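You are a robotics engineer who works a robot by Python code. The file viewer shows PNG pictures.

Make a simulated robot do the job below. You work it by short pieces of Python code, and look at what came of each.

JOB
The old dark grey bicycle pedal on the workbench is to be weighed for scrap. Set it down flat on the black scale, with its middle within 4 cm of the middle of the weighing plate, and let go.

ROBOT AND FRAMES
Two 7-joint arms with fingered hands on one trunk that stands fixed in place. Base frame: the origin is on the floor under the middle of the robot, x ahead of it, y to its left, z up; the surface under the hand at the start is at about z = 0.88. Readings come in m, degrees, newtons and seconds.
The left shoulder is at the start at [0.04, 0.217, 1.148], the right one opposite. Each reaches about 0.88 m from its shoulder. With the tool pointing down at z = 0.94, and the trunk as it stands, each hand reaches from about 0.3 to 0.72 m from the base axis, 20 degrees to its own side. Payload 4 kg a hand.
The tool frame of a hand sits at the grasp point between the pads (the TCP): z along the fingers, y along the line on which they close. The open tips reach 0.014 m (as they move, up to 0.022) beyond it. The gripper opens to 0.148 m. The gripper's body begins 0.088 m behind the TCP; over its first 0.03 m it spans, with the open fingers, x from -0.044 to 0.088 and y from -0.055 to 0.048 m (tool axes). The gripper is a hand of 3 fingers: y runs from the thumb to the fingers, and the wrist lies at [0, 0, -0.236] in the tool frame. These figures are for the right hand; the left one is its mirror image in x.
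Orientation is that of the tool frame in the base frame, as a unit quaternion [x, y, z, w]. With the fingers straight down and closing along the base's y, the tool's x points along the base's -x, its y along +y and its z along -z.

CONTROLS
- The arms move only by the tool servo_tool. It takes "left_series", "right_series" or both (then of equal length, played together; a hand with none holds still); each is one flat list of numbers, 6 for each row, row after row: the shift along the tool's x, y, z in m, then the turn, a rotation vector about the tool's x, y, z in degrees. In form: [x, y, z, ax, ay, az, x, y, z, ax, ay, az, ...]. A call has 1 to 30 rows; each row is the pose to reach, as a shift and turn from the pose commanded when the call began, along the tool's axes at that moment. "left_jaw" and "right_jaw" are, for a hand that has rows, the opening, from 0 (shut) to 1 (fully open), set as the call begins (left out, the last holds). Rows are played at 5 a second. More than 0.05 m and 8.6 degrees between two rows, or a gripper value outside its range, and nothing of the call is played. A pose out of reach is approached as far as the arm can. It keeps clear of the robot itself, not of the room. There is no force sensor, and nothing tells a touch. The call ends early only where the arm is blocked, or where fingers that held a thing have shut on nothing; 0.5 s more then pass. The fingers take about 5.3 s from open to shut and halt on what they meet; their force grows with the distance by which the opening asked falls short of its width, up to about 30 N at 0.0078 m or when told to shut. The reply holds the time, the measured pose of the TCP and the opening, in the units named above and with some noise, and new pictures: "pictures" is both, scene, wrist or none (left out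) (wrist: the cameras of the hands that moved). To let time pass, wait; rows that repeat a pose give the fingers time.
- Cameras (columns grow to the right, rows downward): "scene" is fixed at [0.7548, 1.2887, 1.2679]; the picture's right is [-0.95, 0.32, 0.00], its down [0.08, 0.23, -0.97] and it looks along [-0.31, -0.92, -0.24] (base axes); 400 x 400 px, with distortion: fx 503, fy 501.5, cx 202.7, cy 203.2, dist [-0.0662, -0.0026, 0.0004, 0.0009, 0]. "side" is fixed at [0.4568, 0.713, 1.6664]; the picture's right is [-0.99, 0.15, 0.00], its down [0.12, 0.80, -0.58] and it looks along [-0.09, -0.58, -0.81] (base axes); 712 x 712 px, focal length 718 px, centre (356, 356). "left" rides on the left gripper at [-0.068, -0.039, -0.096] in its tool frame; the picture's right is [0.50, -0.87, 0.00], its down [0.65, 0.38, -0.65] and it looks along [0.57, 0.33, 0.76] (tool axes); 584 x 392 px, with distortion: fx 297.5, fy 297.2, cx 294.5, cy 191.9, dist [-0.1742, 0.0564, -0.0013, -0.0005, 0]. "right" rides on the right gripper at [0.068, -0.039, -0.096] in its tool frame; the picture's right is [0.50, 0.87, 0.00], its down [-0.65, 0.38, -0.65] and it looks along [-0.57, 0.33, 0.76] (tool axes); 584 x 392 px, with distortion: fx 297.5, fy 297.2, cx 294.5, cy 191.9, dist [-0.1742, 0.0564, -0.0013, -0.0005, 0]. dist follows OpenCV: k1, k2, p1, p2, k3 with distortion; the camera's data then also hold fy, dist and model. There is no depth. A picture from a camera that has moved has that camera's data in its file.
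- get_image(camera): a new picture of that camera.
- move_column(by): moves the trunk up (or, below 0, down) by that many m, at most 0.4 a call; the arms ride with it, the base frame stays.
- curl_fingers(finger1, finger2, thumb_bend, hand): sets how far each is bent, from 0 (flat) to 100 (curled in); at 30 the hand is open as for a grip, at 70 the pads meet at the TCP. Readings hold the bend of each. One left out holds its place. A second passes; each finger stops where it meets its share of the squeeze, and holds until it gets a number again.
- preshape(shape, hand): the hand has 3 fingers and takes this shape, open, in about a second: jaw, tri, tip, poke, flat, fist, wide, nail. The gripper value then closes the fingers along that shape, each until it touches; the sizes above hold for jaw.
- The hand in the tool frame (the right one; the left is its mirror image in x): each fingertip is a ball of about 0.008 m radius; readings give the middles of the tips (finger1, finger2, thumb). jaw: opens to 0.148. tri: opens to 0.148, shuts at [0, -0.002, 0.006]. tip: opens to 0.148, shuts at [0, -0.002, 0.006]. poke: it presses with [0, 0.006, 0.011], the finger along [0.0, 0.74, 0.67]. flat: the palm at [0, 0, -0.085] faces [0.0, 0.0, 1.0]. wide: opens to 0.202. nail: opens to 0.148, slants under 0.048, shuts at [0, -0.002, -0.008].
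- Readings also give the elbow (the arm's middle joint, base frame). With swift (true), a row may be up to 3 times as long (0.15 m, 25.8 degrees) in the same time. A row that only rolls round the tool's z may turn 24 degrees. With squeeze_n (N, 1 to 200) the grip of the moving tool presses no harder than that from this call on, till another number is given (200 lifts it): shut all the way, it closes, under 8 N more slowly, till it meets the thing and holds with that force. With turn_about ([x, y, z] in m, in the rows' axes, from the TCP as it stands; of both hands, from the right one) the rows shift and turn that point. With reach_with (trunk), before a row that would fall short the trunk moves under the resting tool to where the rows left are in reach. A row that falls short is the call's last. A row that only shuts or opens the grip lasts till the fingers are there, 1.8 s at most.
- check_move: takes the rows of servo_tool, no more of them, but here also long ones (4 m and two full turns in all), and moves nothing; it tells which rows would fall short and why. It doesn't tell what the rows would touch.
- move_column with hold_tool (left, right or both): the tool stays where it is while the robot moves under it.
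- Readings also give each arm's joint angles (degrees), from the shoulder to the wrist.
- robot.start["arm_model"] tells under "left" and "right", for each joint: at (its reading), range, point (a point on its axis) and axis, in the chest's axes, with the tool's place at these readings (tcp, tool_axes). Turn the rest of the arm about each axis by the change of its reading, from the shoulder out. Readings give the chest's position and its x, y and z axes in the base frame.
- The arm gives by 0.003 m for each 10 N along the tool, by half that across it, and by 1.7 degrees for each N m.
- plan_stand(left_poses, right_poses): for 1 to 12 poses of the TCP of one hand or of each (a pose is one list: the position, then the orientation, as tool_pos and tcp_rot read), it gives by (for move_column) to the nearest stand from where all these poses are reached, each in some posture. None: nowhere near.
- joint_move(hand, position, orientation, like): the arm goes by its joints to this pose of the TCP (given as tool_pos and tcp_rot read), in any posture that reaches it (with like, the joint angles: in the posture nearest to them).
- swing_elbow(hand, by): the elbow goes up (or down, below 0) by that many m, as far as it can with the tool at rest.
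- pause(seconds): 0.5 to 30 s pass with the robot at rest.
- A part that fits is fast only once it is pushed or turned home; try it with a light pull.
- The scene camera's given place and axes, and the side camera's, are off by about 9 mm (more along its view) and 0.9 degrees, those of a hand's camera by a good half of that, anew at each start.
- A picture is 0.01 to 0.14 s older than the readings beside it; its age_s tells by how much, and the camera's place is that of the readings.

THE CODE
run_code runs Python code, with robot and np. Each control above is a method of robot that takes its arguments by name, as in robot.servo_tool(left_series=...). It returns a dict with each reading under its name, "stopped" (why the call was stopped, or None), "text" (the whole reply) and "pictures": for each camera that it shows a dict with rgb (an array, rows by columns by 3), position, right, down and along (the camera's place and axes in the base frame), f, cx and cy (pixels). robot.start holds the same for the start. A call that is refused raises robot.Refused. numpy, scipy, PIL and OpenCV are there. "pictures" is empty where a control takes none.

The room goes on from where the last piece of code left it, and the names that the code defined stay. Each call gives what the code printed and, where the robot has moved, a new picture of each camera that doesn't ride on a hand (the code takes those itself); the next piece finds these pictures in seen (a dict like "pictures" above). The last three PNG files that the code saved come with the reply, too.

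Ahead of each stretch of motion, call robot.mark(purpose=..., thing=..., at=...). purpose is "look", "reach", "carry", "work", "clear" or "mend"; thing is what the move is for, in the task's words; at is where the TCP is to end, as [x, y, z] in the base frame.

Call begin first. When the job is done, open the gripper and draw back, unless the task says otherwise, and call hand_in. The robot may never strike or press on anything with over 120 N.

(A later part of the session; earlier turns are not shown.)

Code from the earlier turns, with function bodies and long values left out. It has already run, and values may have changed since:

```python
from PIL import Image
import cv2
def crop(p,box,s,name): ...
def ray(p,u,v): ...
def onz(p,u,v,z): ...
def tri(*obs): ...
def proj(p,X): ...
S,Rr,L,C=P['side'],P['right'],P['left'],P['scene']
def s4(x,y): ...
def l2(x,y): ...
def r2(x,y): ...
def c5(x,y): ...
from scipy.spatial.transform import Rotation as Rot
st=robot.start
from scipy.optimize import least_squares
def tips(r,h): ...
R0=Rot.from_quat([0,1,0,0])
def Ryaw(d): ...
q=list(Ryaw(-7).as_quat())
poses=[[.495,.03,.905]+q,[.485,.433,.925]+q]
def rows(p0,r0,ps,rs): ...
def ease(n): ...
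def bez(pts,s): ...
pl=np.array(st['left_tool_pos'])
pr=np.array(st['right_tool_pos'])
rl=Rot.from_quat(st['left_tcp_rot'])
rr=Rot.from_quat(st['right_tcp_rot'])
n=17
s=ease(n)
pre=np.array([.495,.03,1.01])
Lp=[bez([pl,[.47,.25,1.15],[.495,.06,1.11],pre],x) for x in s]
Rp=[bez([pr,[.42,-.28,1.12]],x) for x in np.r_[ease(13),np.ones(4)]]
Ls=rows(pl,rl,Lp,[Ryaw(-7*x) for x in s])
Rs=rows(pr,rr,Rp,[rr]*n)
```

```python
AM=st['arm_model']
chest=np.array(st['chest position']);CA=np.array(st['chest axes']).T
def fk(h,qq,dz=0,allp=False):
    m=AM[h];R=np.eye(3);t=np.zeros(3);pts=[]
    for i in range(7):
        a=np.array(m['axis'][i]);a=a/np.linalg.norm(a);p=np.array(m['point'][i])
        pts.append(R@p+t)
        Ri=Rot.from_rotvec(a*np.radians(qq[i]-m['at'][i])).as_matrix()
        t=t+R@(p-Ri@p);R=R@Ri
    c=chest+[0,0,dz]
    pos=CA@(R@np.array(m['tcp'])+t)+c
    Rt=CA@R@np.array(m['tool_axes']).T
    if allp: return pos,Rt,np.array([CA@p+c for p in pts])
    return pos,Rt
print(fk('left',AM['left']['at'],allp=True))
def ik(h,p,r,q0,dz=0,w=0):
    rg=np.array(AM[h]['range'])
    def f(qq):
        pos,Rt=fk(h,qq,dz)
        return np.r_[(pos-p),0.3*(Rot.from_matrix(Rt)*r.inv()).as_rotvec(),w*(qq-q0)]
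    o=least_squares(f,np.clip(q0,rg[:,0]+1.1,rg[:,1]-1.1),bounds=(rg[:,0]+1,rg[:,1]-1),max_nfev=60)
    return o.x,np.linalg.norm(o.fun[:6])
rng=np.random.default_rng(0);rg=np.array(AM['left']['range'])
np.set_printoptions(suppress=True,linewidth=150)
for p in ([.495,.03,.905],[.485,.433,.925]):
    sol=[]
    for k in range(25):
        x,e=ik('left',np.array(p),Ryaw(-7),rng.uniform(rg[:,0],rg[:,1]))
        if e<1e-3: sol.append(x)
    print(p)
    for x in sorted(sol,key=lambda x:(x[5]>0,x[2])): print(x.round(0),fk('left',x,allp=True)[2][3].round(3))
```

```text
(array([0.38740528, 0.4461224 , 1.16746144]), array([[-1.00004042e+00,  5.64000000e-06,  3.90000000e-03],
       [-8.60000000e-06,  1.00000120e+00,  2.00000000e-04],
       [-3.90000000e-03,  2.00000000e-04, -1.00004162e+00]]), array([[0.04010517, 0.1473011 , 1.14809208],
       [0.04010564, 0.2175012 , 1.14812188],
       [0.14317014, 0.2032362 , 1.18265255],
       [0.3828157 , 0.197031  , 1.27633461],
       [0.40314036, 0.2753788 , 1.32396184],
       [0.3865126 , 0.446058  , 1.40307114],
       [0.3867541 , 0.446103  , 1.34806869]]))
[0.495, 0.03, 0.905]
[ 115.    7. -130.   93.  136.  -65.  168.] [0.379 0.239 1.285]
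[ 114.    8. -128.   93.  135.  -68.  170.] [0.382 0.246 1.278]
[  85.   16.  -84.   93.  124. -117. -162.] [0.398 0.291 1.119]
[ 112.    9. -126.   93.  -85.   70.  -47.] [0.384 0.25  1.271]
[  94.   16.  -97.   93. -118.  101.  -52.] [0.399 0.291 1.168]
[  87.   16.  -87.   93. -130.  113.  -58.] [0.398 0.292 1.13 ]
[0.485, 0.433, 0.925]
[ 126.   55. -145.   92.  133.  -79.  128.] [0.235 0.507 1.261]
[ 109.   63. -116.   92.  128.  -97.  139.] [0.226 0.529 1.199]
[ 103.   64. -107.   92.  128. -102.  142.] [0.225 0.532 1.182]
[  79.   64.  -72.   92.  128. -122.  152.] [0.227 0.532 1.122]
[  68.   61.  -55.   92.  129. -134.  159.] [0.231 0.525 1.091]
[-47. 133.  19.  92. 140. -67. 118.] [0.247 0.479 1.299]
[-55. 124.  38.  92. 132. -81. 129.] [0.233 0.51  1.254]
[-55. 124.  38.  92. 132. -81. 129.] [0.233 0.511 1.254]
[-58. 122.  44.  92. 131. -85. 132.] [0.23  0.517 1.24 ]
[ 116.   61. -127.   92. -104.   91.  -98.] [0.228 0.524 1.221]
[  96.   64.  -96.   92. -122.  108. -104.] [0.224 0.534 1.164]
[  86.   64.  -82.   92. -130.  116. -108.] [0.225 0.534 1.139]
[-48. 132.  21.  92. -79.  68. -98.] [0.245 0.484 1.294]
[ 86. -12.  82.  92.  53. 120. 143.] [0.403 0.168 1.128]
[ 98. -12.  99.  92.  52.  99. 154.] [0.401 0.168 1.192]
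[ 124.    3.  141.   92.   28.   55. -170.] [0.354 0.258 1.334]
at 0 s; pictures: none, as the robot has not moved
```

```python
for p in ([.495,.03,.905],[.495,.03,1.01],[.485,.433,.925],[.485,.433,1.0],[.49,.23,1.0],[.49,.23,.905],[.49,.15,.905]):
    print(p,robot.plan_stand(left_poses=[p+q])['text'])
q0=np.array(AM['left']['at'])
for tgt,qs in (([.495,.03,1.02],[115,10,-100,90,-100,100,-50]),([.495,.03,1.02],[105,10,-85,90,-110,120,-55])):
    q1,e=ik('left',np.array(tgt),Ryaw(-7),np.array(qs,float),w=1e-5);print(q1.round(1),e)
    for t in np.linspace(0,1,11):
        pos,Rt,pts=fk('left',q0+(q1-q0)*t,allp=True);print(pos.round(3),Rt[:,2].round(2),pts[3].round(3),pts[5].round(3))
print(robot.check_move(right_series=rows(pr,rr,[bez([pr,[.42,-.28,1.12]],x) for x in ease(12)],[rr]*12))['text'])
```

```text
[0.495, 0.03, 0.905] by: 0.1
[0.495, 0.03, 1.01] by: None
[0.485, 0.433, 0.925] by: 0.0
[0.485, 0.433, 1.0] by: 0.0
[0.49, 0.23, 1.0] by: 0.0
[0.49, 0.23, 0.905] by: 0.0
[0.49, 0.15, 0.905] by: 0.0
[ 112.    14.8 -103.4   89.2  -99.4  100.3  -57.2] 3.0080116953940276e-07
[0.387 0.446 1.167] [ 0.  0. -1.] [0.383 0.197 1.276] [0.387 0.446 1.403]
[0.299 0.466 1.249] [-0.21  0.23 -0.95] [0.38  0.206 1.285] [0.35  0.412 1.473]
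[0.214 0.438 1.331] [-0.45  0.34 -0.83] [0.377 0.214 1.293] [0.32  0.357 1.526]
[0.147 0.362 1.397] [-0.66  0.31 -0.69] [0.375 0.22  1.298] [0.302 0.289 1.559]
[0.11  0.253 1.432] [-0.79  0.17 -0.58] [0.373 0.225 1.301] [0.298 0.214 1.569]
[0.112 0.132 1.428] [-0.83 -0.04 -0.55] [0.373 0.231 1.301] [0.308 0.14  1.558]
[0.153 0.023 1.383] [-0.76 -0.23 -0.6 ] [0.373 0.237 1.299] [0.333 0.077 1.524]
[ 0.225 -0.052  1.305] [-0.61 -0.35 -0.71] [0.374 0.245 1.296] [0.369 0.029 1.473]
[ 0.317 -0.077  1.208] [-0.4  -0.35 -0.85] [0.376 0.255 1.29 ] [0.411 0.004 1.407]
[ 0.411 -0.048  1.108] [-0.19 -0.22 -0.96] [0.377 0.268 1.284] [0.455 0.004 1.333]
[0.495 0.03  1.02 ] [ 0.  0. -1.] [0.377 0.282 1.277] [0.495 0.03  1.256]
[ 103.2   15.8  -89.9   89.2 -115.4  115.   -61.2] 2.2378643675259397e-07
[0.387 0.446 1.167] [ 0.  0. -1.] [0.383 0.197 1.276] [0.387 0.446 1.403]
[0.302 0.464 1.238] [-0.23  0.2  -0.95] [0.382 0.207 1.28 ] [0.356 0.417 1.463]
[0.223 0.437 1.313] [-0.47  0.28 -0.83] [0.381 0.216 1.282] [0.334 0.371 1.51 ]
[0.163 0.368 1.376] [-0.67  0.24 -0.7 ] [0.381 0.224 1.282] [0.322 0.312 1.54 ]
[0.134 0.267 1.412] [-0.8   0.09 -0.6 ] [0.382 0.231 1.28 ] [0.322 0.245 1.553]
[0.141 0.154 1.413] [-0.82 -0.11 -0.56] [0.383 0.237 1.276] [0.334 0.179 1.545]
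[0.182 0.05  1.376] [-0.75 -0.29 -0.6 ] [0.385 0.245 1.27 ] [0.358 0.117 1.517]
[ 0.25  -0.023  1.304] [-0.59 -0.39 -0.71] [0.387 0.253 1.262] [0.389 0.068 1.472]
[ 0.334 -0.053  1.211] [-0.39 -0.37 -0.84] [0.388 0.263 1.253] [0.425 0.035 1.41 ]
[ 0.419 -0.034  1.111] [-0.18 -0.23 -0.96] [0.39  0.274 1.242] [0.462 0.021 1.336]
[0.495 0.03  1.02 ] [ 0.  0. -1.] [0.39  0.288 1.231] [0.495 0.03  1.256]
every row is in reach
right fingertips at the last pose, as now bent (base frame): [[0.348, -0.241, 1.114], [0.49, -0.241, 1.114], [0.419, -0.364, 1.114]]
at 0 s; pictures: scene, side
```

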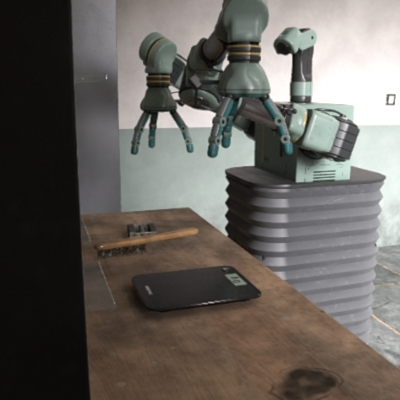

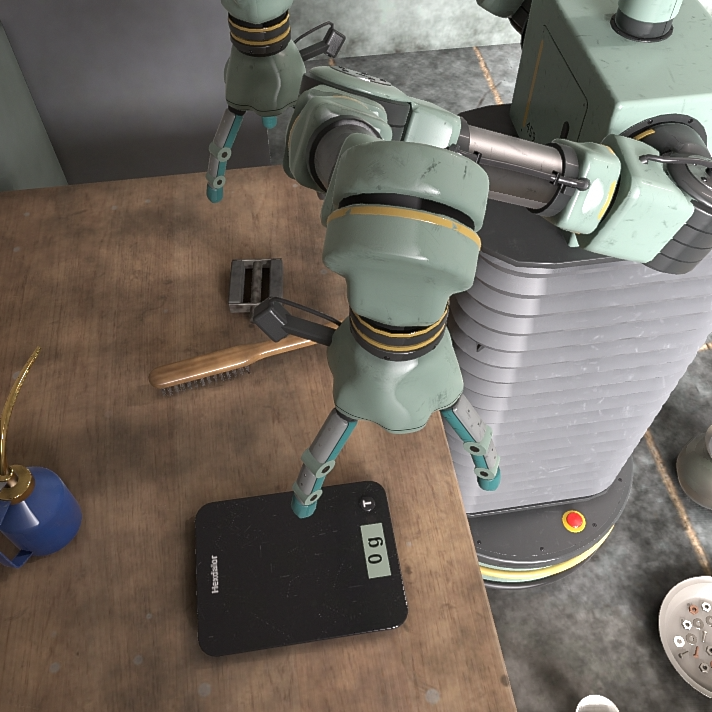

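```python
def plan1(tilt,ctrl,n=20,az=0,end=None):
    end=pre if end is None else end
    s=ease(n)
    Lp=[bez([pl]+ctrl+[end],x) for x in s]
    ax=np.array([np.sin(np.radians(az)),-np.cos(np.radians(az)),0])
    Lr=[Rot.from_rotvec(ax*tilt*np.sin(np.pi*x),degrees=True)*Ryaw(-7*x) for x in s]
    Rp=[bez([pr,[.42,-.28,1.12]],x) for x in np.r_[ease(13),np.ones(n-13)]]
    return rows(pl,rl,Lp,Lr),rows(pr,rr,Rp,[rr]*n),Lp,Lr
for tilt,ctrl in [(0,[[.5,.36,1.02],[.52,.1,1.02]]),(15,[[.55,.36,1.05],[.56,.1,1.03]]),(25,[[.58,.36,1.08],[.6,.1,1.04]]),(35,[[.62,.36,1.1],[.65,.1,1.06]])]:
    Ls,Rs,Lp,Lr=plan1(tilt,ctrl)
    print(tilt,robot.check_move(left_series=Ls,right_series=Rs)['text'].split('\n')[0])
```

```text
0 left hand would fall short: row 8, 9, 10, 11, 12, 13, 14, 15, 16, 17, 18, 19, 20 (row 8: joint 2, 6 at its end (1 is at the shoulder); short by 0.025 m and 0.0 degrees; the last pose is in reach with the trunk moved by 0.15 m; with reach_with the robot looks for a place from which the rows are in reach)
15 left hand would fall short: row 8, 9, 10, 11, 12, 13, 14, 15, 16, 17, 18, 19, 20 (row 8: joint 2, 6 at its end (1 is at the shoulder); short by 0.024 m and 1.0 degrees; the last pose is in reach with the trunk moved by 0.15 m; with reach_with the robot looks for a place from which the rows are in reach)
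25 left hand would fall short: row 8, 9, 10, 11, 12, 13, 14, 15, 16, 17, 18, 19, 20 (row 8: joint 2, 6 at its end (1 is at the shoulder); short by 0.021 m and 2.0 degrees; the last pose is in reach with the trunk moved by 0.15 m; with reach_with the robot looks for a place from which the rows are in reach)
35 left hand would fall short: row 8, 9, 10, 11, 12, 13, 14, 15, 16, 17, 18, 19, 20 (row 8: joint 2, 6 at its end (1 is at the shoulder); short by 0.005 m and 0.0 degrees; the last pose is in reach with the trunk moved by 0.15 m; with reach_with the robot looks for a place from which the rows are in reach)
at 0 s; pictures: scene, side
```

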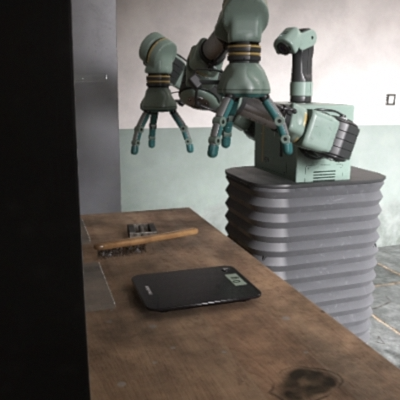

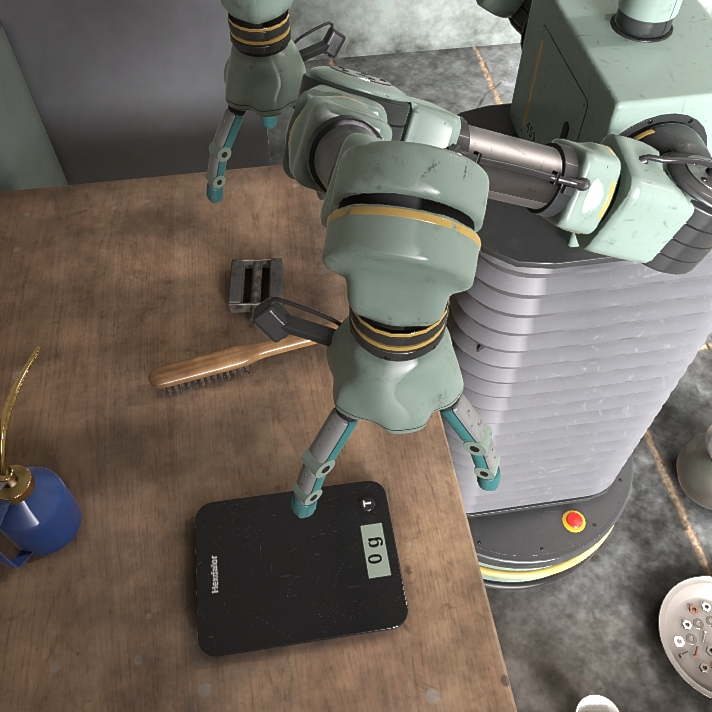

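```python
print('oil can',tri((S,38,348),r2(668,711)),tri((S,14,483),r2(720,648)))
def plan2(tilt,ctrl,n=22,pw=1.0,az=0,end=None):
    # path of the wrist, with a lean of the fingers forward on the way
    end=pre if end is None else end
    s=ease(n);up=np.array([0,0,.236])
    W=[bez([pl+up]+ctrl+[end+up],x) for x in s]
    ax=np.array([np.sin(np.radians(az)),-np.cos(np.radians(az)),0])
    Lr=[Rot.from_rotvec(ax*tilt*np.sin(np.pi*x**pw),degrees=True)*Ryaw(-7*x) for x in s]
    Lp=[w+r.apply([0,0,.236]) for w,r in zip(W,Lr)]
    Rp=[bez([pr,[.42,-.28,1.12]],x) for x in np.r_[ease(13),np.ones(n-13)]]
    return rows(pl,rl,Lp,Lr),rows(pr,rr,Rp,[rr]*n),np.array(Lp),Lr
for tilt,ctrl in [(20,[[.64,.40,1.2],[.64,.15,1.2]]),(30,[[.6,.40,1.2],[.6,.15,1.2]]),(40,[[.55,.40,1.2],[.55,.15,1.2]]),(50,[[.5,.40,1.22],[.5,.15,1.22]]),(60,[[.48,.36,1.25],[.5,.15,1.22]])]:
    Ls,Rs,Lp,Lr=plan2(tilt,ctrl)
    print(tilt,Lp[10].round(3),robot.check_move(left_series=Ls,right_series=Rs)['text'].split('\n')[0])
```

```text
oil can (array([0.709 , 0.2438, 1.0789]), [0.004, 0.004]) (array([0.755 , 0.3434, 0.9923]), [0.0011, 0.0011])
20 [0.672 0.266 1.009] left hand would fall short: row 12, 13, 15, 16, 17, 18, 19, 20, 21, 22 (row 12: joint 6, 7 at its end (1 is at the shoulder); short by 0.034 m and 0.0 degrees; the last pose is in reach with the trunk moved by 0.15 m; with reach_with the robot looks for a place from which the rows are in reach)
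30 [0.679 0.266 1.026] left hand would fall short: row 10, 11, 12, 13, 14, 15, 16, 17, 18, 19, 20, 21, 22 (row 10: joint 7 at its end (1 is at the shoulder); short by 0.004 m and 0.0 degrees; the last pose is in reach with the trunk moved by 0.15 m; with reach_with the robot looks for a place from which the rows are in reach)
40 [0.675 0.266 1.05 ] left hand would fall short: row 10, 11, 12, 13, 14, 15, 16, 17, 18, 19, 20, 21, 22 (row 10: joint 7 at its end (1 is at the shoulder); short by 0.005 m and 0.0 degrees; the last pose is in reach with the trunk moved by 0.15 m; with reach_with the robot looks for a place from which the rows are in reach)
50 [0.667 0.266 1.094] left hand would fall short: row 11, 12, 13, 14, 15, 16, 17, 18, 19, 20, 21, 22 (row 11: joint 2, 7 at its end (1 is at the shoulder); short by 0.024 m and 1.0 degrees; the last pose is in reach with the trunk moved by 0.15 m; with reach_with the robot looks for a place from which the rows are in reach)
60 [0.683 0.251 1.139] left hand would fall short: row 10, 11, 12, 13, 14, 15, 16, 17, 18, 19, 20, 21, 22 (row 10: joint 2, 7 at its end (1 is at the shoulder); short by 0.02 m and 2.0 degrees; the last pose is in reach with the trunk moved by 0.15 m; with reach_with the robot looks for a place from which the rows are in reach)
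at 0 s; pictures: scene, side
```

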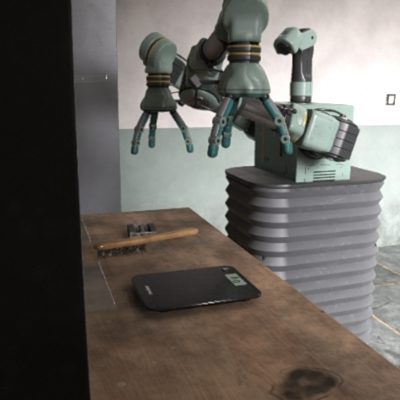

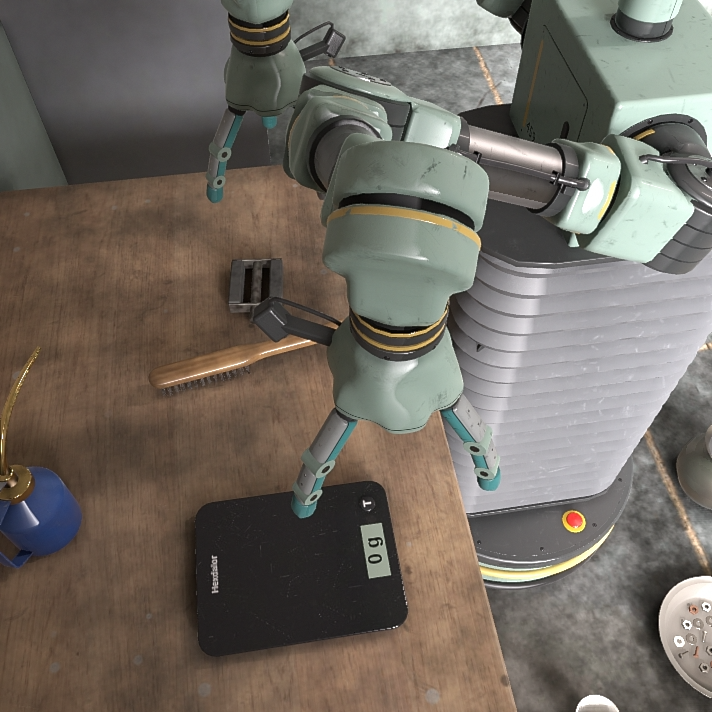

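```python
goal=[.42,-.28,1.12]
robot.mark(purpose="clear",thing="room above the bicycle pedal for the left hand",at=goal)
r=robot.servo_tool(right_series=rows(pr,rr,[bez([pr,goal],x) for x in ease(11)],[rr]*11),pictures='wrist')
print(r['text']);st1=r
R2=r['pictures']['right']
crop(R2,(0,0,584,392),2,'a.png')
for p in ([.495,.03,.905],[.495,.03,1.03]):
    print(p,robot.plan_stand(left_poses=[p+q])['text'])
```

```text
time: 3.4
left_tool_pos: [0.3942, 0.4445, 1.1647]
left_tcp_rot: [0.0, 1.0, 0.001, -0.001]
left_gripper_width: 0.1483
left_shape: jaw
left_bend: [30.0, 30.0, 30.0]
left_fingertips: [[-0.0713, 0.0406, 0.0057], [0.0706, 0.0409, 0.0071], [-0.0002, -0.0817, 0.0054]]
left_joint angles: [108.5, -7.4, 64.8, 93.8, 3.4, 153.3, 110.0]
left_elbow: [0.3832, 0.1947, 1.2756]
right_tool_pos: [0.4189, -0.2829, 1.1192]
right_tcp_rot: [0.0, 1.0, -0.001, -0.001]
right_gripper_width: 0.148
right_shape: jaw
right_bend: [30.0, 30.0, 30.0]
right_fingertips: [[0.0713, 0.0403, 0.0063], [-0.0711, 0.0409, 0.0054], [-0.0001, -0.0824, 0.0063]]
right_joint angles: [130.8, 52.2, -106.3, 107.9, -103.9, 121.9, 102.3]
right_elbow: [0.2324, -0.4928, 1.3021]
right joints allow a turn about the tool's z of: [70.0, -270.0]
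trunk travel left (down, up): [-0.318, 0.187]
chest position: [0.0039, -0.0009, 1.1465]
chest axes: [[1.0, 0.0, -0.0042], [0.0, 1.0, 0.0005], [0.0042, -0.0005, 1.0]]
[0.495, 0.03, 0.905] by: 0.0
[0.495, 0.03, 1.03] by: 0.0
at 3 s; pictures: scene, side, a.png
```

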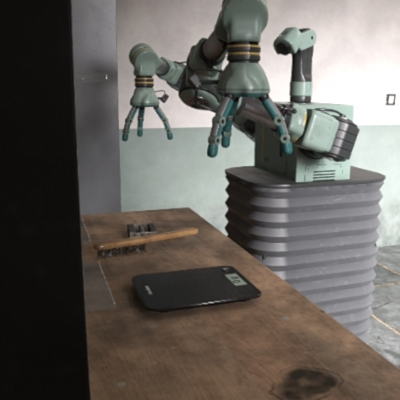

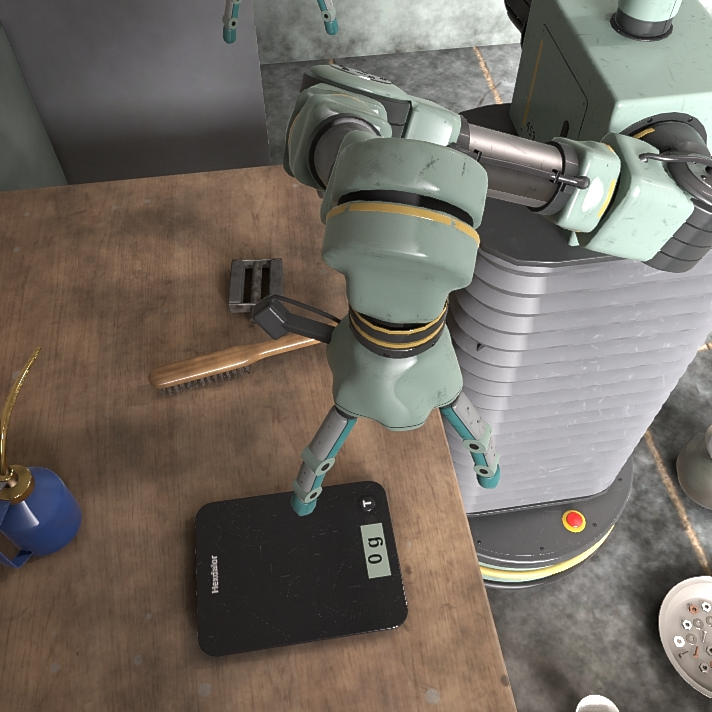

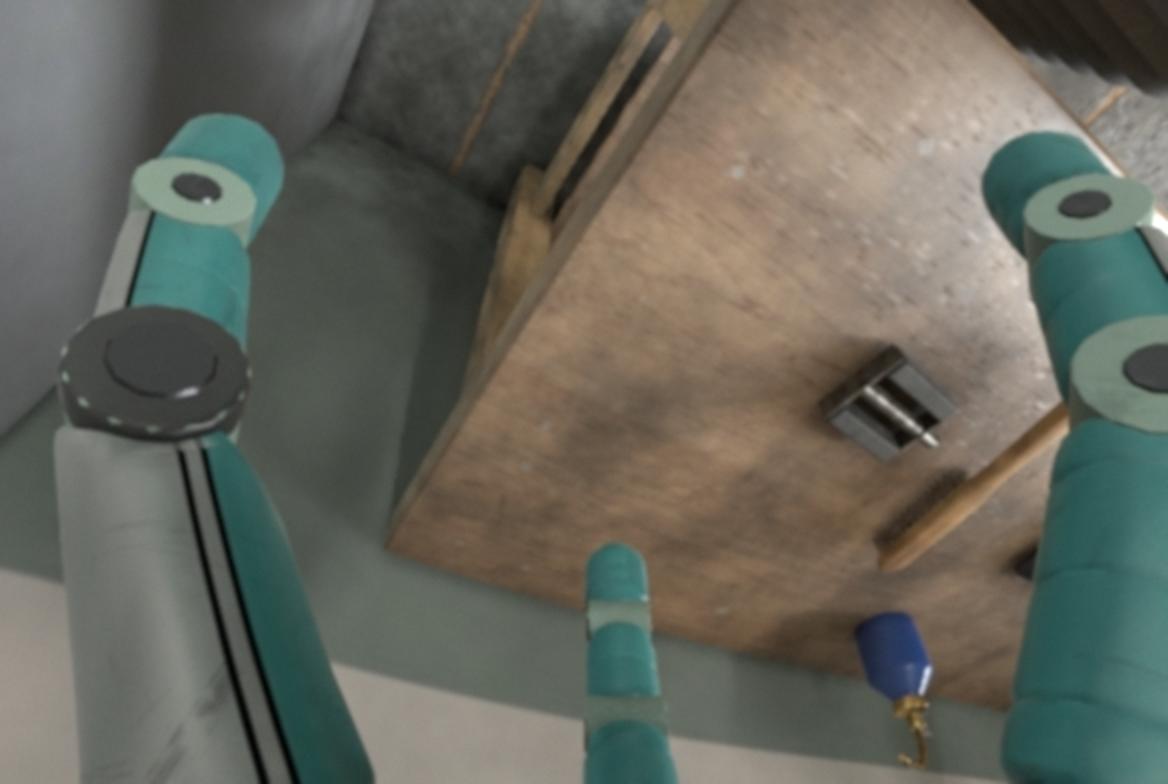

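```python
chest=np.array(st1['chest position'])
pl=np.array(st1['left_tool_pos']);rl=Rot.from_quat(st1['left_tcp_rot'])
pre=np.array([.495,.03,1.03])
q1,e=ik('left',pre,Ryaw(-7),np.array([110,12,-98,90,-103,105,-57.]),w=1e-5);print(q1.round(1))
T=np.linspace(0,1,21)
def jp(b): return [q0+(q1-q0)*t+4*t*(1-t)*b for t in T]
def cost(b):
    ps=np.array([fk('left',x)[0] for x in jp(b)])
    return np.r_[np.diff(ps,axis=0).ravel()*4,b*0.005]
b=least_squares(cost,np.zeros(7)).x;print(b.round(0))
d=(pre-pl)/np.linalg.norm(pre-pl)
for x in jp(b)[::2]:
    pos,Rt,pts=fk('left',x,allp=True);print(x.round(0),pos.round(3),Rt[:,2].round(2),pts[3].round(2),pts[5].round(2),np.linalg.norm(np.cross(pos-pl,d)).round(3))
T=np.arange(1,29)/28
F=[fk('left',x) for x in jp(b)]
off=pl-fk('left',q0)[0]
Lp=[f[0]+off*(1-t) for f,t in zip(F,T)];Lr=[Rot.from_matrix(f[1]) for f in F]
print(np.linalg.norm(np.diff(Lp,axis=0),axis=1).max(),max(np.degrees((a.inv()*c).magnitude()) for a,c in zip(Lr[:-1],Lr[1:])))
print(robot.check_move(left_series=rows(pl,rl,Lp,Lr))['text'])
crop(R2,(390,155,500,245),9,'a.png')
```

```text
[ 110.6   15.4  -99.4   88.4 -103.4  105.4  -59.5]
[-49.   8.  -0. -59. -17.  37.   0.]
[109.  -7.  65.  94.   3. 153. 110.] [0.386 0.443 1.167] [ 0.  0. -1.] [0.38 0.19 1.28] [0.38 0.44 1.4 ] 0.009
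[ 91.  -2.  48.  72. -13. 162.  93.] [0.392 0.48  1.164] [-0.55  0.31 -0.77] [0.4  0.22 1.17] [0.52 0.41 1.35] 0.013
[ 78.   2.  32.  55. -29. 167.  76.] [0.417 0.48  1.177] [-0.84  0.5  -0.22] [0.4  0.25 1.09] [0.61 0.36 1.23] 0.03
[ 68.   6.  15.  42. -43. 170.  59.] [0.459 0.439 1.191] [-0.81  0.46  0.37] [0.39 0.26 1.04] [0.65 0.33 1.1 ] 0.069
[ 62.   9.  -1.  35. -56. 170.  42.] [0.503 0.359 1.191] [-0.62  0.2   0.76] [0.37 0.27 1.01] [0.65 0.31 1.01] 0.103
[ 61.  12. -18.  32. -67. 166.  25.] [0.529 0.255 1.172] [-0.48 -0.19  0.85] [0.37 0.28 1.  ] [0.64 0.3  0.97] 0.113
[ 63.  14. -34.  34. -77. 160.   8.] [0.526 0.147 1.136] [-0.51 -0.55  0.66] [0.37 0.29 1.01] [0.65 0.28 0.98] 0.09
[ 69.  15. -50.  40. -86. 151.  -9.] [0.501 0.062 1.087] [-0.65 -0.73  0.22] [0.38 0.29 1.04] [0.65 0.23 1.04] 0.047
[ 79.  16. -67.  51. -93. 139. -26.] [0.479 0.02  1.038] [-0.7  -0.63 -0.35] [0.39 0.29 1.09] [0.64 0.17 1.12] 0.02
[ 93.  16. -83.  68. -99. 124. -43.] [0.481 0.017 1.013] [-0.47 -0.31 -0.83] [0.4  0.29 1.17] [0.59 0.09 1.21] 0.022
[ 111.   15.  -99.   88. -103.  105.  -59.] [0.495 0.03  1.03 ] [ 0. -0. -1.] [0.38 0.28 1.27] [0.5  0.03 1.27] 0.0
0.041135665383884266 19.234326252785127
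every row is in reach
left fingertips at the last pose, as now bent (base frame): [[0.568, 0.062, 1.026], [0.427, 0.08, 1.026], [0.483, -0.051, 1.026]]
at 3 s; pictures: scene, side, a.png
```

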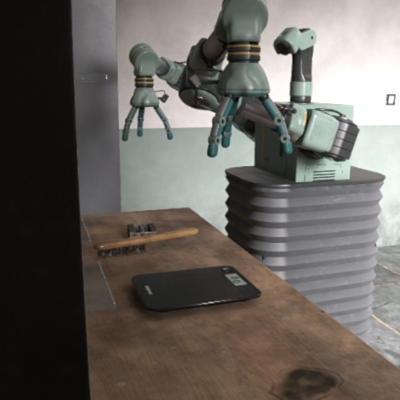

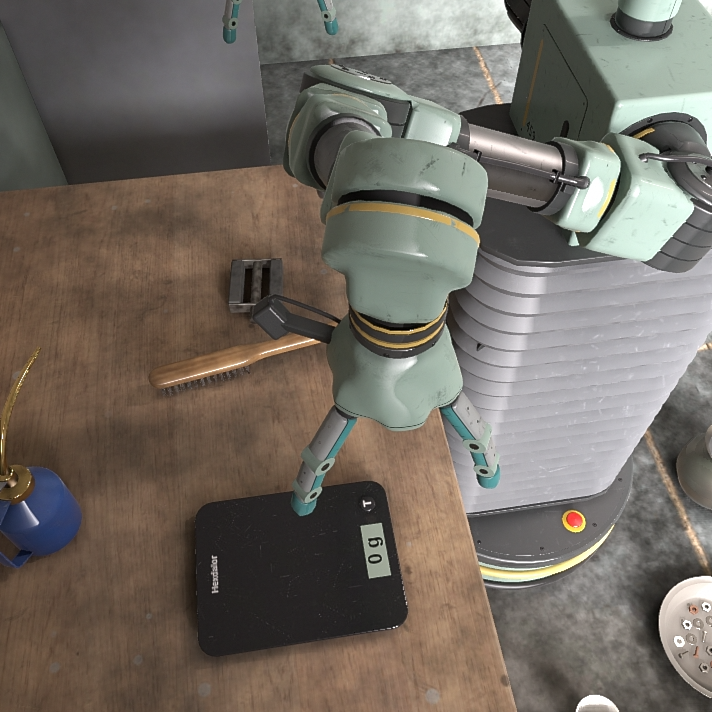

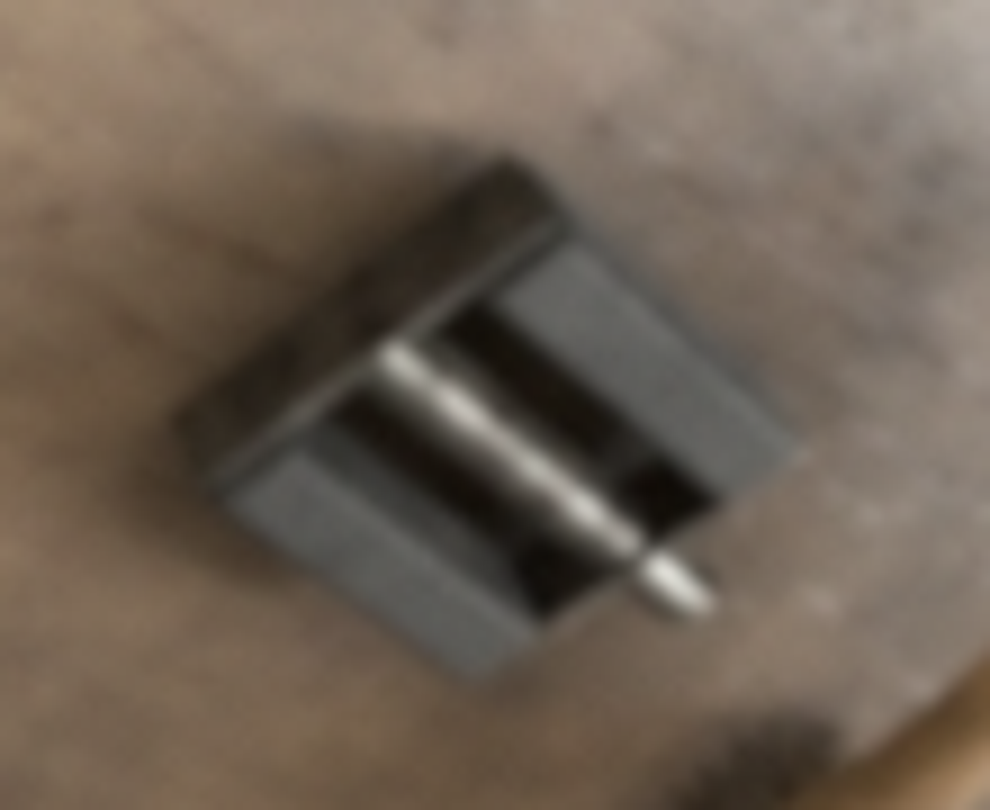

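```python
def jp2(b,T): return [q0+(q1-q0)*t+3*t*(1-t)**2*b[:7]+3*t*t*(1-t)*b[7:] for t in T]
T=np.linspace(0,1,15)
def cost(b):
    Q=np.array(jp2(b,T));F=[fk('left',x,allp=True) for x in Q]
    ps=np.array([f[0] for f in F]);ws=np.array([f[2][5] for f in F]);Rm=np.array([f[1] for f in F])
    return np.r_[np.diff(ps,axis=0).ravel(),np.diff(ws,axis=0).ravel(),0.2*np.diff(Rm,axis=0).ravel(),np.diff(Q,axis=0).ravel()*.002,
       3*np.maximum(0,.30-ps[:,0]),3*np.maximum(0,1.26-ws[:,2]),3*np.maximum(0,ws[:,0]-.58),3*np.maximum(0,.02-ps[:,1]),.02*np.maximum(0,Q[:,5]-154)]
b=least_squares(cost,np.zeros(14),x_scale=10,max_nfev=40).x;print(b.round(0))
for x in jp2(b,T):
    pos,Rt,pts=fk('left',x,allp=True);print(x.round(0),pos.round(3),Rt[:,2].round(2),pts[3].round(2),pts[5].round(2),np.linalg.norm(np.cross(pos-pl,d)).round(3))
TT=np.linspace(0,1,201);F=[fk('left',x) for x in jp2(b,TT)]
dp=np.linalg.norm(np.diff([f[0] for f in F],axis=0),axis=1);da=np.array([np.degrees(Rot.from_matrix(a[1].T@c[1]).magnitude()) for a,c in zip(F[:-1],F[1:])])
print(dp.sum(),da.sum(),np.maximum(dp/.05,da/8.6).sum())
```

```text
[-54. -25.   8. -12. -13.   9.  35. -42.  33.  10.  -2. -35.  58. -74.]
[109.  -7.  65.  94.   3. 153. 110.] [0.386 0.443 1.167] [ 0.  0. -1.] [0.38 0.19 1.28] [0.38 0.44 1.4 ] 0.009
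[ 98. -10.  55.  91.  -7. 152. 103.] [0.356 0.437 1.167] [-0.34  0.18 -0.92] [0.4  0.18 1.22] [0.44 0.4  1.38] 0.039
[ 90. -10.  44.  89. -18. 152.  93.] [0.33  0.425 1.189] [-0.6   0.3  -0.74] [0.4  0.17 1.17] [0.47 0.35 1.36] 0.071
[ 83.  -9.  34.  88. -28. 153.  79.] [0.311 0.401 1.224] [-0.78  0.34 -0.53] [0.4  0.17 1.13] [0.49 0.32 1.35] 0.111
[ 78.  -6.  23.  87. -39. 154.  64.] [0.298 0.363 1.26 ] [-0.9   0.31 -0.32] [0.4  0.19 1.1 ] [0.51 0.29 1.34] 0.156
[ 75.  -2.  12.  86. -49. 154.  47.] [0.291 0.312 1.289] [-0.96  0.21 -0.17] [0.4  0.21 1.08] [0.52 0.26 1.33] 0.199
[ 74.   2.   1.  86. -59. 155.  29.] [0.289 0.252 1.302] [-0.99  0.07 -0.08] [0.4  0.23 1.07] [0.52 0.24 1.32] 0.233
[ 74.   7. -11.  86. -68. 154.  11.] [0.292 0.189 1.297] [-0.99 -0.08 -0.08] [0.4  0.25 1.07] [0.53 0.21 1.32] 0.251
[ 75.  12. -22.  86. -76. 153.  -7.] [0.299 0.132 1.272] [-0.96 -0.22 -0.16] [0.39 0.28 1.08] [0.53 0.18 1.31] 0.251
[ 78.  16. -34.  86. -84. 150. -23.] [0.313 0.085 1.231] [-0.9  -0.32 -0.3 ] [0.39 0.3  1.1 ] [0.52 0.16 1.3 ] 0.231
[ 82.  19. -47.  87. -91. 146. -37.] [0.333 0.053 1.18 ] [-0.8  -0.35 -0.48] [0.39 0.31 1.12] [0.52 0.14 1.29] 0.197
[ 88.  21. -59.  88. -96. 140. -49.] [0.361 0.037 1.126] [-0.67 -0.32 -0.67] [0.39 0.32 1.15] [0.52 0.11 1.28] 0.152
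[  94.   21.  -72.   88. -100.  131.  -57.] [0.397 0.032 1.079] [-0.49 -0.24 -0.84] [0.39 0.32 1.18] [0.51 0.09 1.28] 0.102
[ 102.   19.  -86.   88. -102.  120.  -61.] [0.442 0.033 1.044] [-0.27 -0.12 -0.96] [0.38 0.31 1.22] [0.51 0.06 1.27] 0.051
[ 111.   15.  -99.   88. -103.  105.  -59.] [0.495 0.03  1.03 ] [ 0. -0. -1.] [0.38 0.28 1.27] [0.5  0.03 1.27] 0.0
0.7794802574387089 201.09874718302547 23.8749636768098
at 3 s; pictures: none, as the robot has not moved
```

```python
S1,C1=seen['side'],seen['scene']
def adj(p,e):
    B=np.stack([p['right'],p['down'],p['along']],1)
    B2=B@Rot.from_rotvec(e[3:]).as_matrix()
    o=dict(p);o['position']=p['position']+B@e[:3];o['right'],o['down'],o['along']=B2.T;return o
def px(x,y,s,ox=0,oy=0): return np.array([ox+x/s-.5,oy+y/s-.5])
# known points (cam name, picture, X, pixel, sigma)
tl,tr=tips(st,'left'),tips(st,'right');tr1=tips(st1,'right')
KN=[('scene',C,tr[1],px(403,453,3),1),('scene',C,tr[2],px(455,433,3),1),('scene',C,tr[0],px(570,448,3),1),
    ('scene',C,tl[0],px(638,457,3),1),('scene',C,tl[2],px(678,430,3),1),('scene',C,tl[1],px(866,450,3),1),
    ('side',S,tr[1],px(429,391,2),1.5),('side',S,tr[2],px(540,244,2),1.5),('side',S,tl[0],px(607,1015,2),2),('side',S,tl[1],px(979,961,2),2),
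    ('side',S,tr1[1],px(229.5,36.5,1),1.5),('side',S,tr1[0],px(331.5,28.5,1),1.5),
    ('left',L,tl[1],px(600,556,2),4),('left',L,tl[2],px(212,163,2),7),('left',L,tl[0],px(987,157,2),7),
    ('right',Rr,tr[1],px(616,572,2),4),('right',Rr,tr[2],px(228,168,2),7),('right',Rr,tr[0],px(1038,185,2),7)]
# pedal corners (sx,sy,top)
PB=[('right',R2,(1,-1,1),px(222,492,9,390,155)),('right',R2,(-1,-1,1),px(568,222,9,390,155)),('right',R2,(-1,1,1),px(805,455,9,390,155)),('right',R2,(1,1,1),px(480,688,9,390,155)),
    ('right',R2,(1,-1,0),px(172,425,9,390,155)),('right',R2,(-1,-1,0),px(508,155,9,390,155)),
    ('right',Rr,(1,-1,1),px(125,555,7,200)),('right',Rr,(-1,-1,1),px(388,140,7,200)),('right',Rr,(-1,1,1),px(845,515,7,200)),('right',Rr,(1,1,1),px(555,850,7,200)),
    ('side',S,(1,-1,1),px(258,241,8,200,230)),('side',S,(-1,-1,1),px(652,228,8,200,230)),('side',S,(1,1,1),px(232,592,8,200,230)),('side',S,(1,1,0),px(245,664,8,200,230)),
    ('scene',C,(1,-1,1),px(238,122,5,80,200)),('scene',C,(-1,-1,1),px(368,116,5,80,200)),('scene',C,(1,1,1),px(247,162,5,80,200)),('scene',C,(-1,1,1),px(384,158,5,80,200))]
nm={id(S):'side',id(C):'scene',id(L):'left',id(Rr):'right'}
SC=[[s4(797,515),l2(546,70),c5(778,429)],[s4(884,499),l2(567,106),c5(836,422)],[s4(847,291),l2(660,52),c5(780,367)],[s4(762,305),l2(640,14),c5(725,372)],[s4(180,497),r2(923,483),c5(343,451)]]
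CN=['scene','side','left','right']
def corner(b,c):
    a=np.radians(b[2]);u=np.array([np.cos(a),np.sin(a)]);v=np.array([-np.sin(a),np.cos(a)])
    return np.r_[b[:2]+c[0]*b[3]/2*u+c[1]*b[4]/2*v,b[5]+c[2]*b[6]]
def BA():
    def f(x):
        E={n:x[6*i:6*i+6] for i,n in enumerate(CN)};bx=x[24:31];zs=x[31];out=[]
        for n in CN:
            k=1 if n in('scene','side') else .6
            out+=list(E[n][:3]/(.006*k))+list(E[n][3:]/(np.radians(.6)*k))
        for n,p,X,uv,sg in KN: out+=list((proj(adj(p,E[n]),X)[0]-uv)/sg)
        for n,p,c,uv in PB: out+=list((proj(adj(p,E[n]),corner(bx,c))[0]-uv)/1.2)
        for i,ob in enumerate(SC):
            for p,u,v in ob: out+=list((proj(adj(p,E[nm[id(p)]]),np.r_[x[32+2*i:34+2*i],zs])[0]-[u,v])/1.)
        return np.array(out)
    x0=np.r_[np.zeros(24),.495,.03,-7,.072,.083,.88,.024,.9,np.tile([.4,.43],len(SC))]
    o=least_squares(f,x0,x_scale='jac');sd=np.sqrt(np.diag(np.linalg.inv(o.jac.T@o.jac)))
    print('rms',np.sqrt(np.mean(o.fun**2)),'\npedal',o.x[24:31].round(4),sd[24:31].round(4),'\nscale z',o.x[31].round(4),sd[31].round(4),o.x[32:].round(3))
    print(o.x[:24].reshape(4,6).round(4))
    return {n:o.x[6*i:6*i+6] for i,n in enumerate(CN)},o.x[24:31],o.x[31]
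E,bx,zs=BA()
cs=np.array([onz(adj(S,E['side']),*s4(x,y)[1:],zs) for x,y in [(98,220),(850,115),(962,703),(112,838)]]);print(cs.round(3),cs.mean(0))
sarc=np.r_[0,np.cumsum(np.maximum(dp/.05,da/8.6))]
wv=np.r_[.25,.55,.8,np.ones(24),.8,.55,.25];tt=np.interp(np.cumsum(wv)/wv.sum()*sarc[-1],sarc,TT)
F=[fk('left',x) for x in jp2(b,tt)]
Lp=[f[0]+off*(1-t) for f,t in zip(F,tt)];Lr=[Rot.from_matrix(f[1]) for f in F]
print(np.linalg.norm(np.diff(Lp,axis=0),axis=1).max(),max(np.degrees((a.inv()*c).magnitude()) for a,c in zip(Lr[:-1],Lr[1:])))
print(robot.check_move(left_series=rows(pl,rl,Lp,Lr))['text'])
```

```text
rms 6.085695820073478 
pedal [ 0.499   0.0187 -7.1019  0.0723  0.0832  0.8805  0.0184] [0.0012 0.0014 0.4843 0.0009 0.0011 0.0021 0.0018] 
scale z 0.8964 0.0018 [0.413 0.464 0.388 0.464 0.387 0.399 0.413 0.399 0.575 0.431]
[[ 0.0008 -0.0051 -0.0033  0.0076 -0.0001  0.0104]
 [ 0.0032  0.0031  0.004   0.0008 -0.0066  0.016 ]
 [-0.0012  0.0165 -0.0659 -0.0254  0.0025  0.0065]
 [-0.0093 -0.0008  0.0044 -0.002  -0.0037 -0.0152]]
[[0.595 0.346 0.896]
 [0.377 0.349 0.896]
 [0.378 0.517 0.896]
 [0.596 0.515 0.896]] [0.48630787 0.43172716 0.89642315]
0.04389940942740915 7.549212048892761
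every row is in reach
left fingertips at the last pose, as now bent (base frame): [[0.568, 0.062, 1.026], [0.427, 0.08, 1.026], [0.483, -0.051, 1.026]]
at 3 s; pictures: scene, side
```

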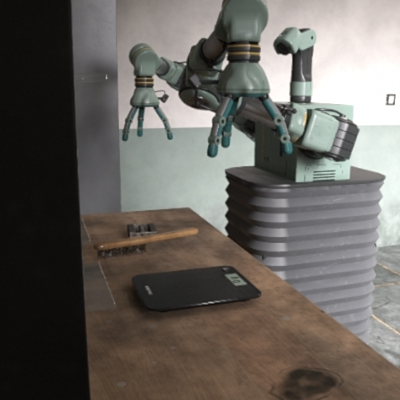

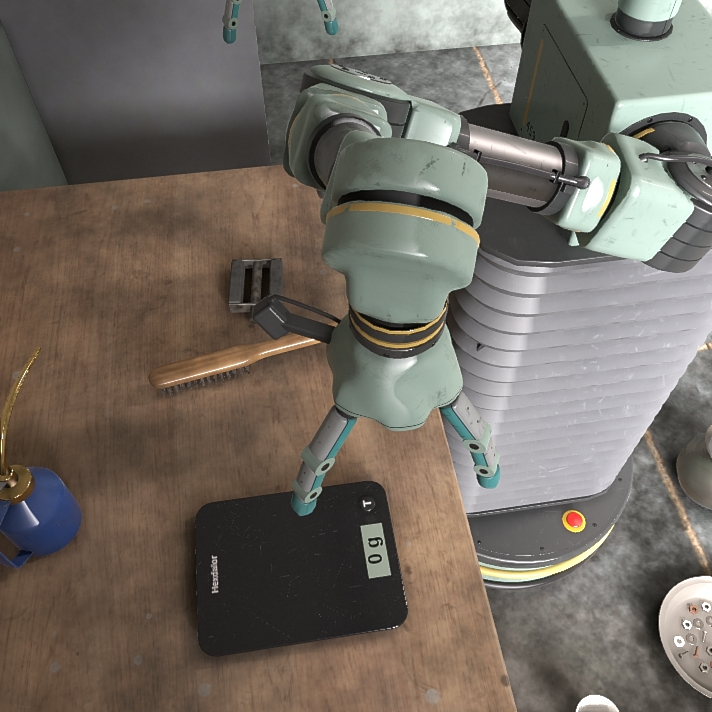

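```python
KN[13]=('left',L,tl[0],px(212,163,2),7);KN[14]=('left',L,tl[2],px(987,157,2),7)
E,bx,zs=BA()
cs=np.array([onz(adj(S,E['side']),*s4(x,y)[1:],zs) for x,y in [(98,220),(850,115),(962,703),(112,838)]]);print(cs.round(3),cs.mean(0))
```

```text
rms 0.5856121819454213 
pedal [ 0.4957  0.0225 -6.9551  0.0719  0.0831  0.8815  0.0186] [0.0011 0.0014 0.484  0.0009 0.0011 0.002  0.0018] 
scale z 0.9001 0.0018 [0.407 0.466 0.383 0.466 0.383 0.406 0.407 0.406 0.57  0.436]
[[ 0.0039 -0.0023  0.001   0.0113 -0.0002 -0.0048]
 [-0.0024  0.0017 -0.0015 -0.0011  0.0041  0.0052]
 [-0.001   0.0023  0.0026  0.0043  0.0038  0.0057]
 [-0.0084 -0.0012  0.0045 -0.0018  0.0058 -0.0115]]
[[0.59  0.352 0.9  ]
 [0.372 0.352 0.9  ]
 [0.373 0.521 0.9  ]
 [0.591 0.52  0.9  ]] [0.48146279 0.43627598 0.90006828]
at 3 s; pictures: none, as the robot has not moved
```

```python
pre2=np.array([.4957,.0235,1.0])
Lp2=[p+(pre2-pre)*t**2 for p,t in zip(Lp,tt)]
Ls=rows(pl,rl,Lp2,Lr)
ck=robot.check_move(left_series=Ls)['text'];print(ck)
if ck.startswith('every row'):
    robot.mark(purpose="reach",thing="old dark grey bicycle pedal",at=[float(x) for x in pre2])
    r=robot.servo_tool(left_series=Ls,left_jaw=.85,pictures='wrist');st2=r
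    print(r['text'])
    L2=r['pictures']['left'];crop(L2,(0,0,584,392),2,'a.png')
```

```text
every row is in reach
left fingertips at the last pose, as now bent (base frame): [[0.569, 0.056, 0.996], [0.428, 0.073, 0.996], [0.483, -0.058, 0.996]]
time: 11.0
left_tool_pos: [0.4932, 0.0235, 0.9985]
left_tcp_rot: [0.061, 0.998, 0.001, 0.0]
left_gripper_width: 0.1241
left_shape: jaw
left_bend: [36.0, 36.0, 37.0]
left_fingertips: [[-0.0613, 0.0348, 0.006], [0.0605, 0.0351, 0.0058], [0.0001, -0.0711, 0.0061]]
left_joint angles: [94.8, 14.9, -79.3, 91.2, -130.5, 127.2, -65.0]
left_elbow: [0.399, 0.283, 1.1767]
right_tool_pos: [0.4188, -0.2832, 1.1192]
right_tcp_rot: [0.0, 1.0, -0.001, -0.001]
right_gripper_width: 0.148
right_shape: jaw
right_bend: [30.0, 30.0, 30.0]
right_fingertips: [[0.0713, 0.0403, 0.0063], [-0.0711, 0.0409, 0.0054], [-0.0001, -0.0824, 0.0063]]
right_joint angles: [131.4, 51.9, -106.3, 107.4, -103.8, 122.5, 101.7]
right_elbow: [0.2318, -0.4848, 1.2982]
left joints allow a turn about the tool's z of: [110.0, -260.0]
trunk travel left (down, up): [-0.318, 0.187]
chest position: [0.0046, -0.0018, 1.1427]
chest axes: [[1.0, 0.0, -0.0045], [0.0, 1.0, 0.0012], [0.0045, -0.0012, 1.0]]
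at 11 s; pictures: scene, side, a.png
```

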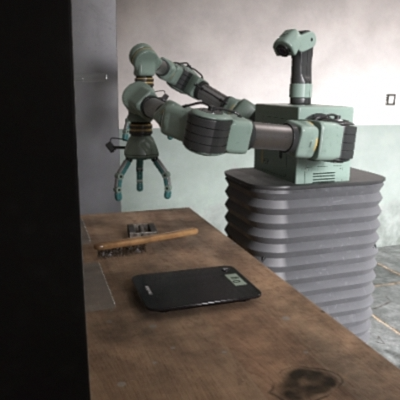

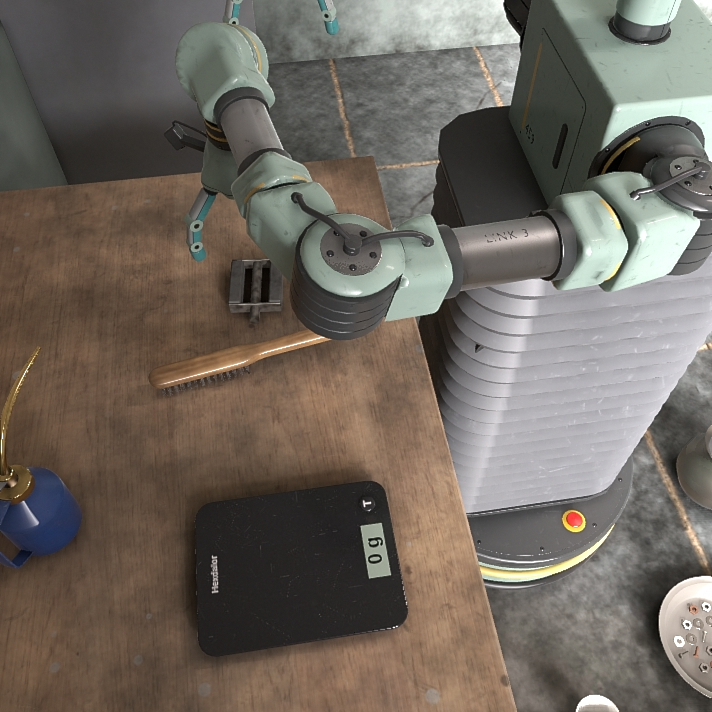

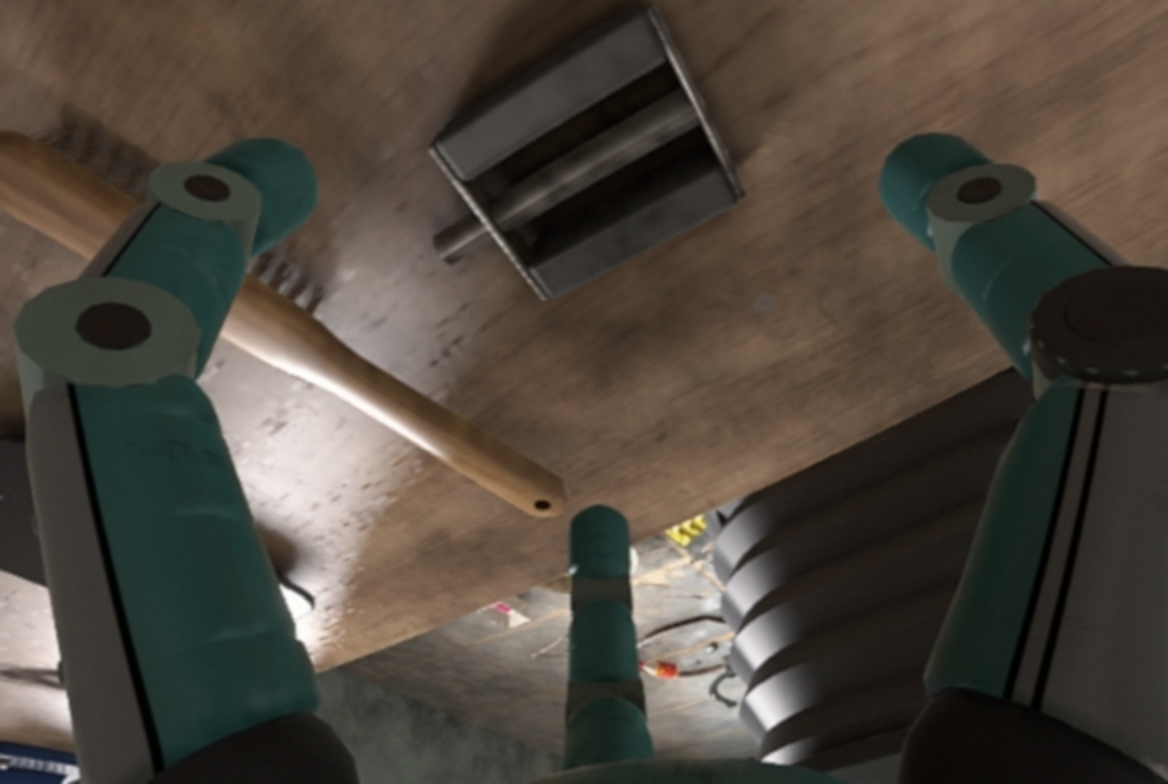

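```python
S2,C2=seen['side'],seen['scene']
for c in [(1,-1,1),(-1,-1,1),(-1,1,1),(1,1,1)]: print(c,(proj(adj(L2,E['left']),corner(bx,c))[0]+.5)*2)
PB+=[('left',L2,(1,-1,1),px(652,6,2)),('left',L2,(-1,-1,1),px(745,197,2)),('left',L2,(-1,1,1),px(544,302,2)),('left',L2,(1,1,1),px(429,150,2))]
E,bx,zs=BA()
crop(S2,(210,240,310,340),9,'a.png');crop(C2,(100,170,200,270),9,'b.png');crop(L2,(200,0,390,165),5,'c.png')
```

```text
(1, -1, 1) [653.59314242   0.79517124]
(-1, -1, 1) [746.51804185 199.0127293 ]
(-1, 1, 1) [545.47961503 299.38856272]
(1, 1, 1) [428.14637455 141.75504611]
rms 0.5999168936349228 
pedal [ 0.4953  0.0231 -6.6703  0.071   0.0835  0.8822  0.0183] [0.001  0.001  0.359  0.0007 0.0008 0.0018 0.0017] 
scale z 0.9003 0.0016 [0.407 0.466 0.383 0.466 0.383 0.405 0.406 0.406 0.57  0.436]
[[ 0.0039 -0.0021  0.0019  0.0117 -0.     -0.0054]
 [-0.0031  0.0021 -0.0009 -0.0006  0.0052  0.0046]
 [-0.0008  0.002   0.0017  0.0026  0.0025  0.0089]
 [-0.0083 -0.0012  0.0047 -0.002   0.0072 -0.0112]]
at 11 s; pictures: a.png, b.png, c.png
```

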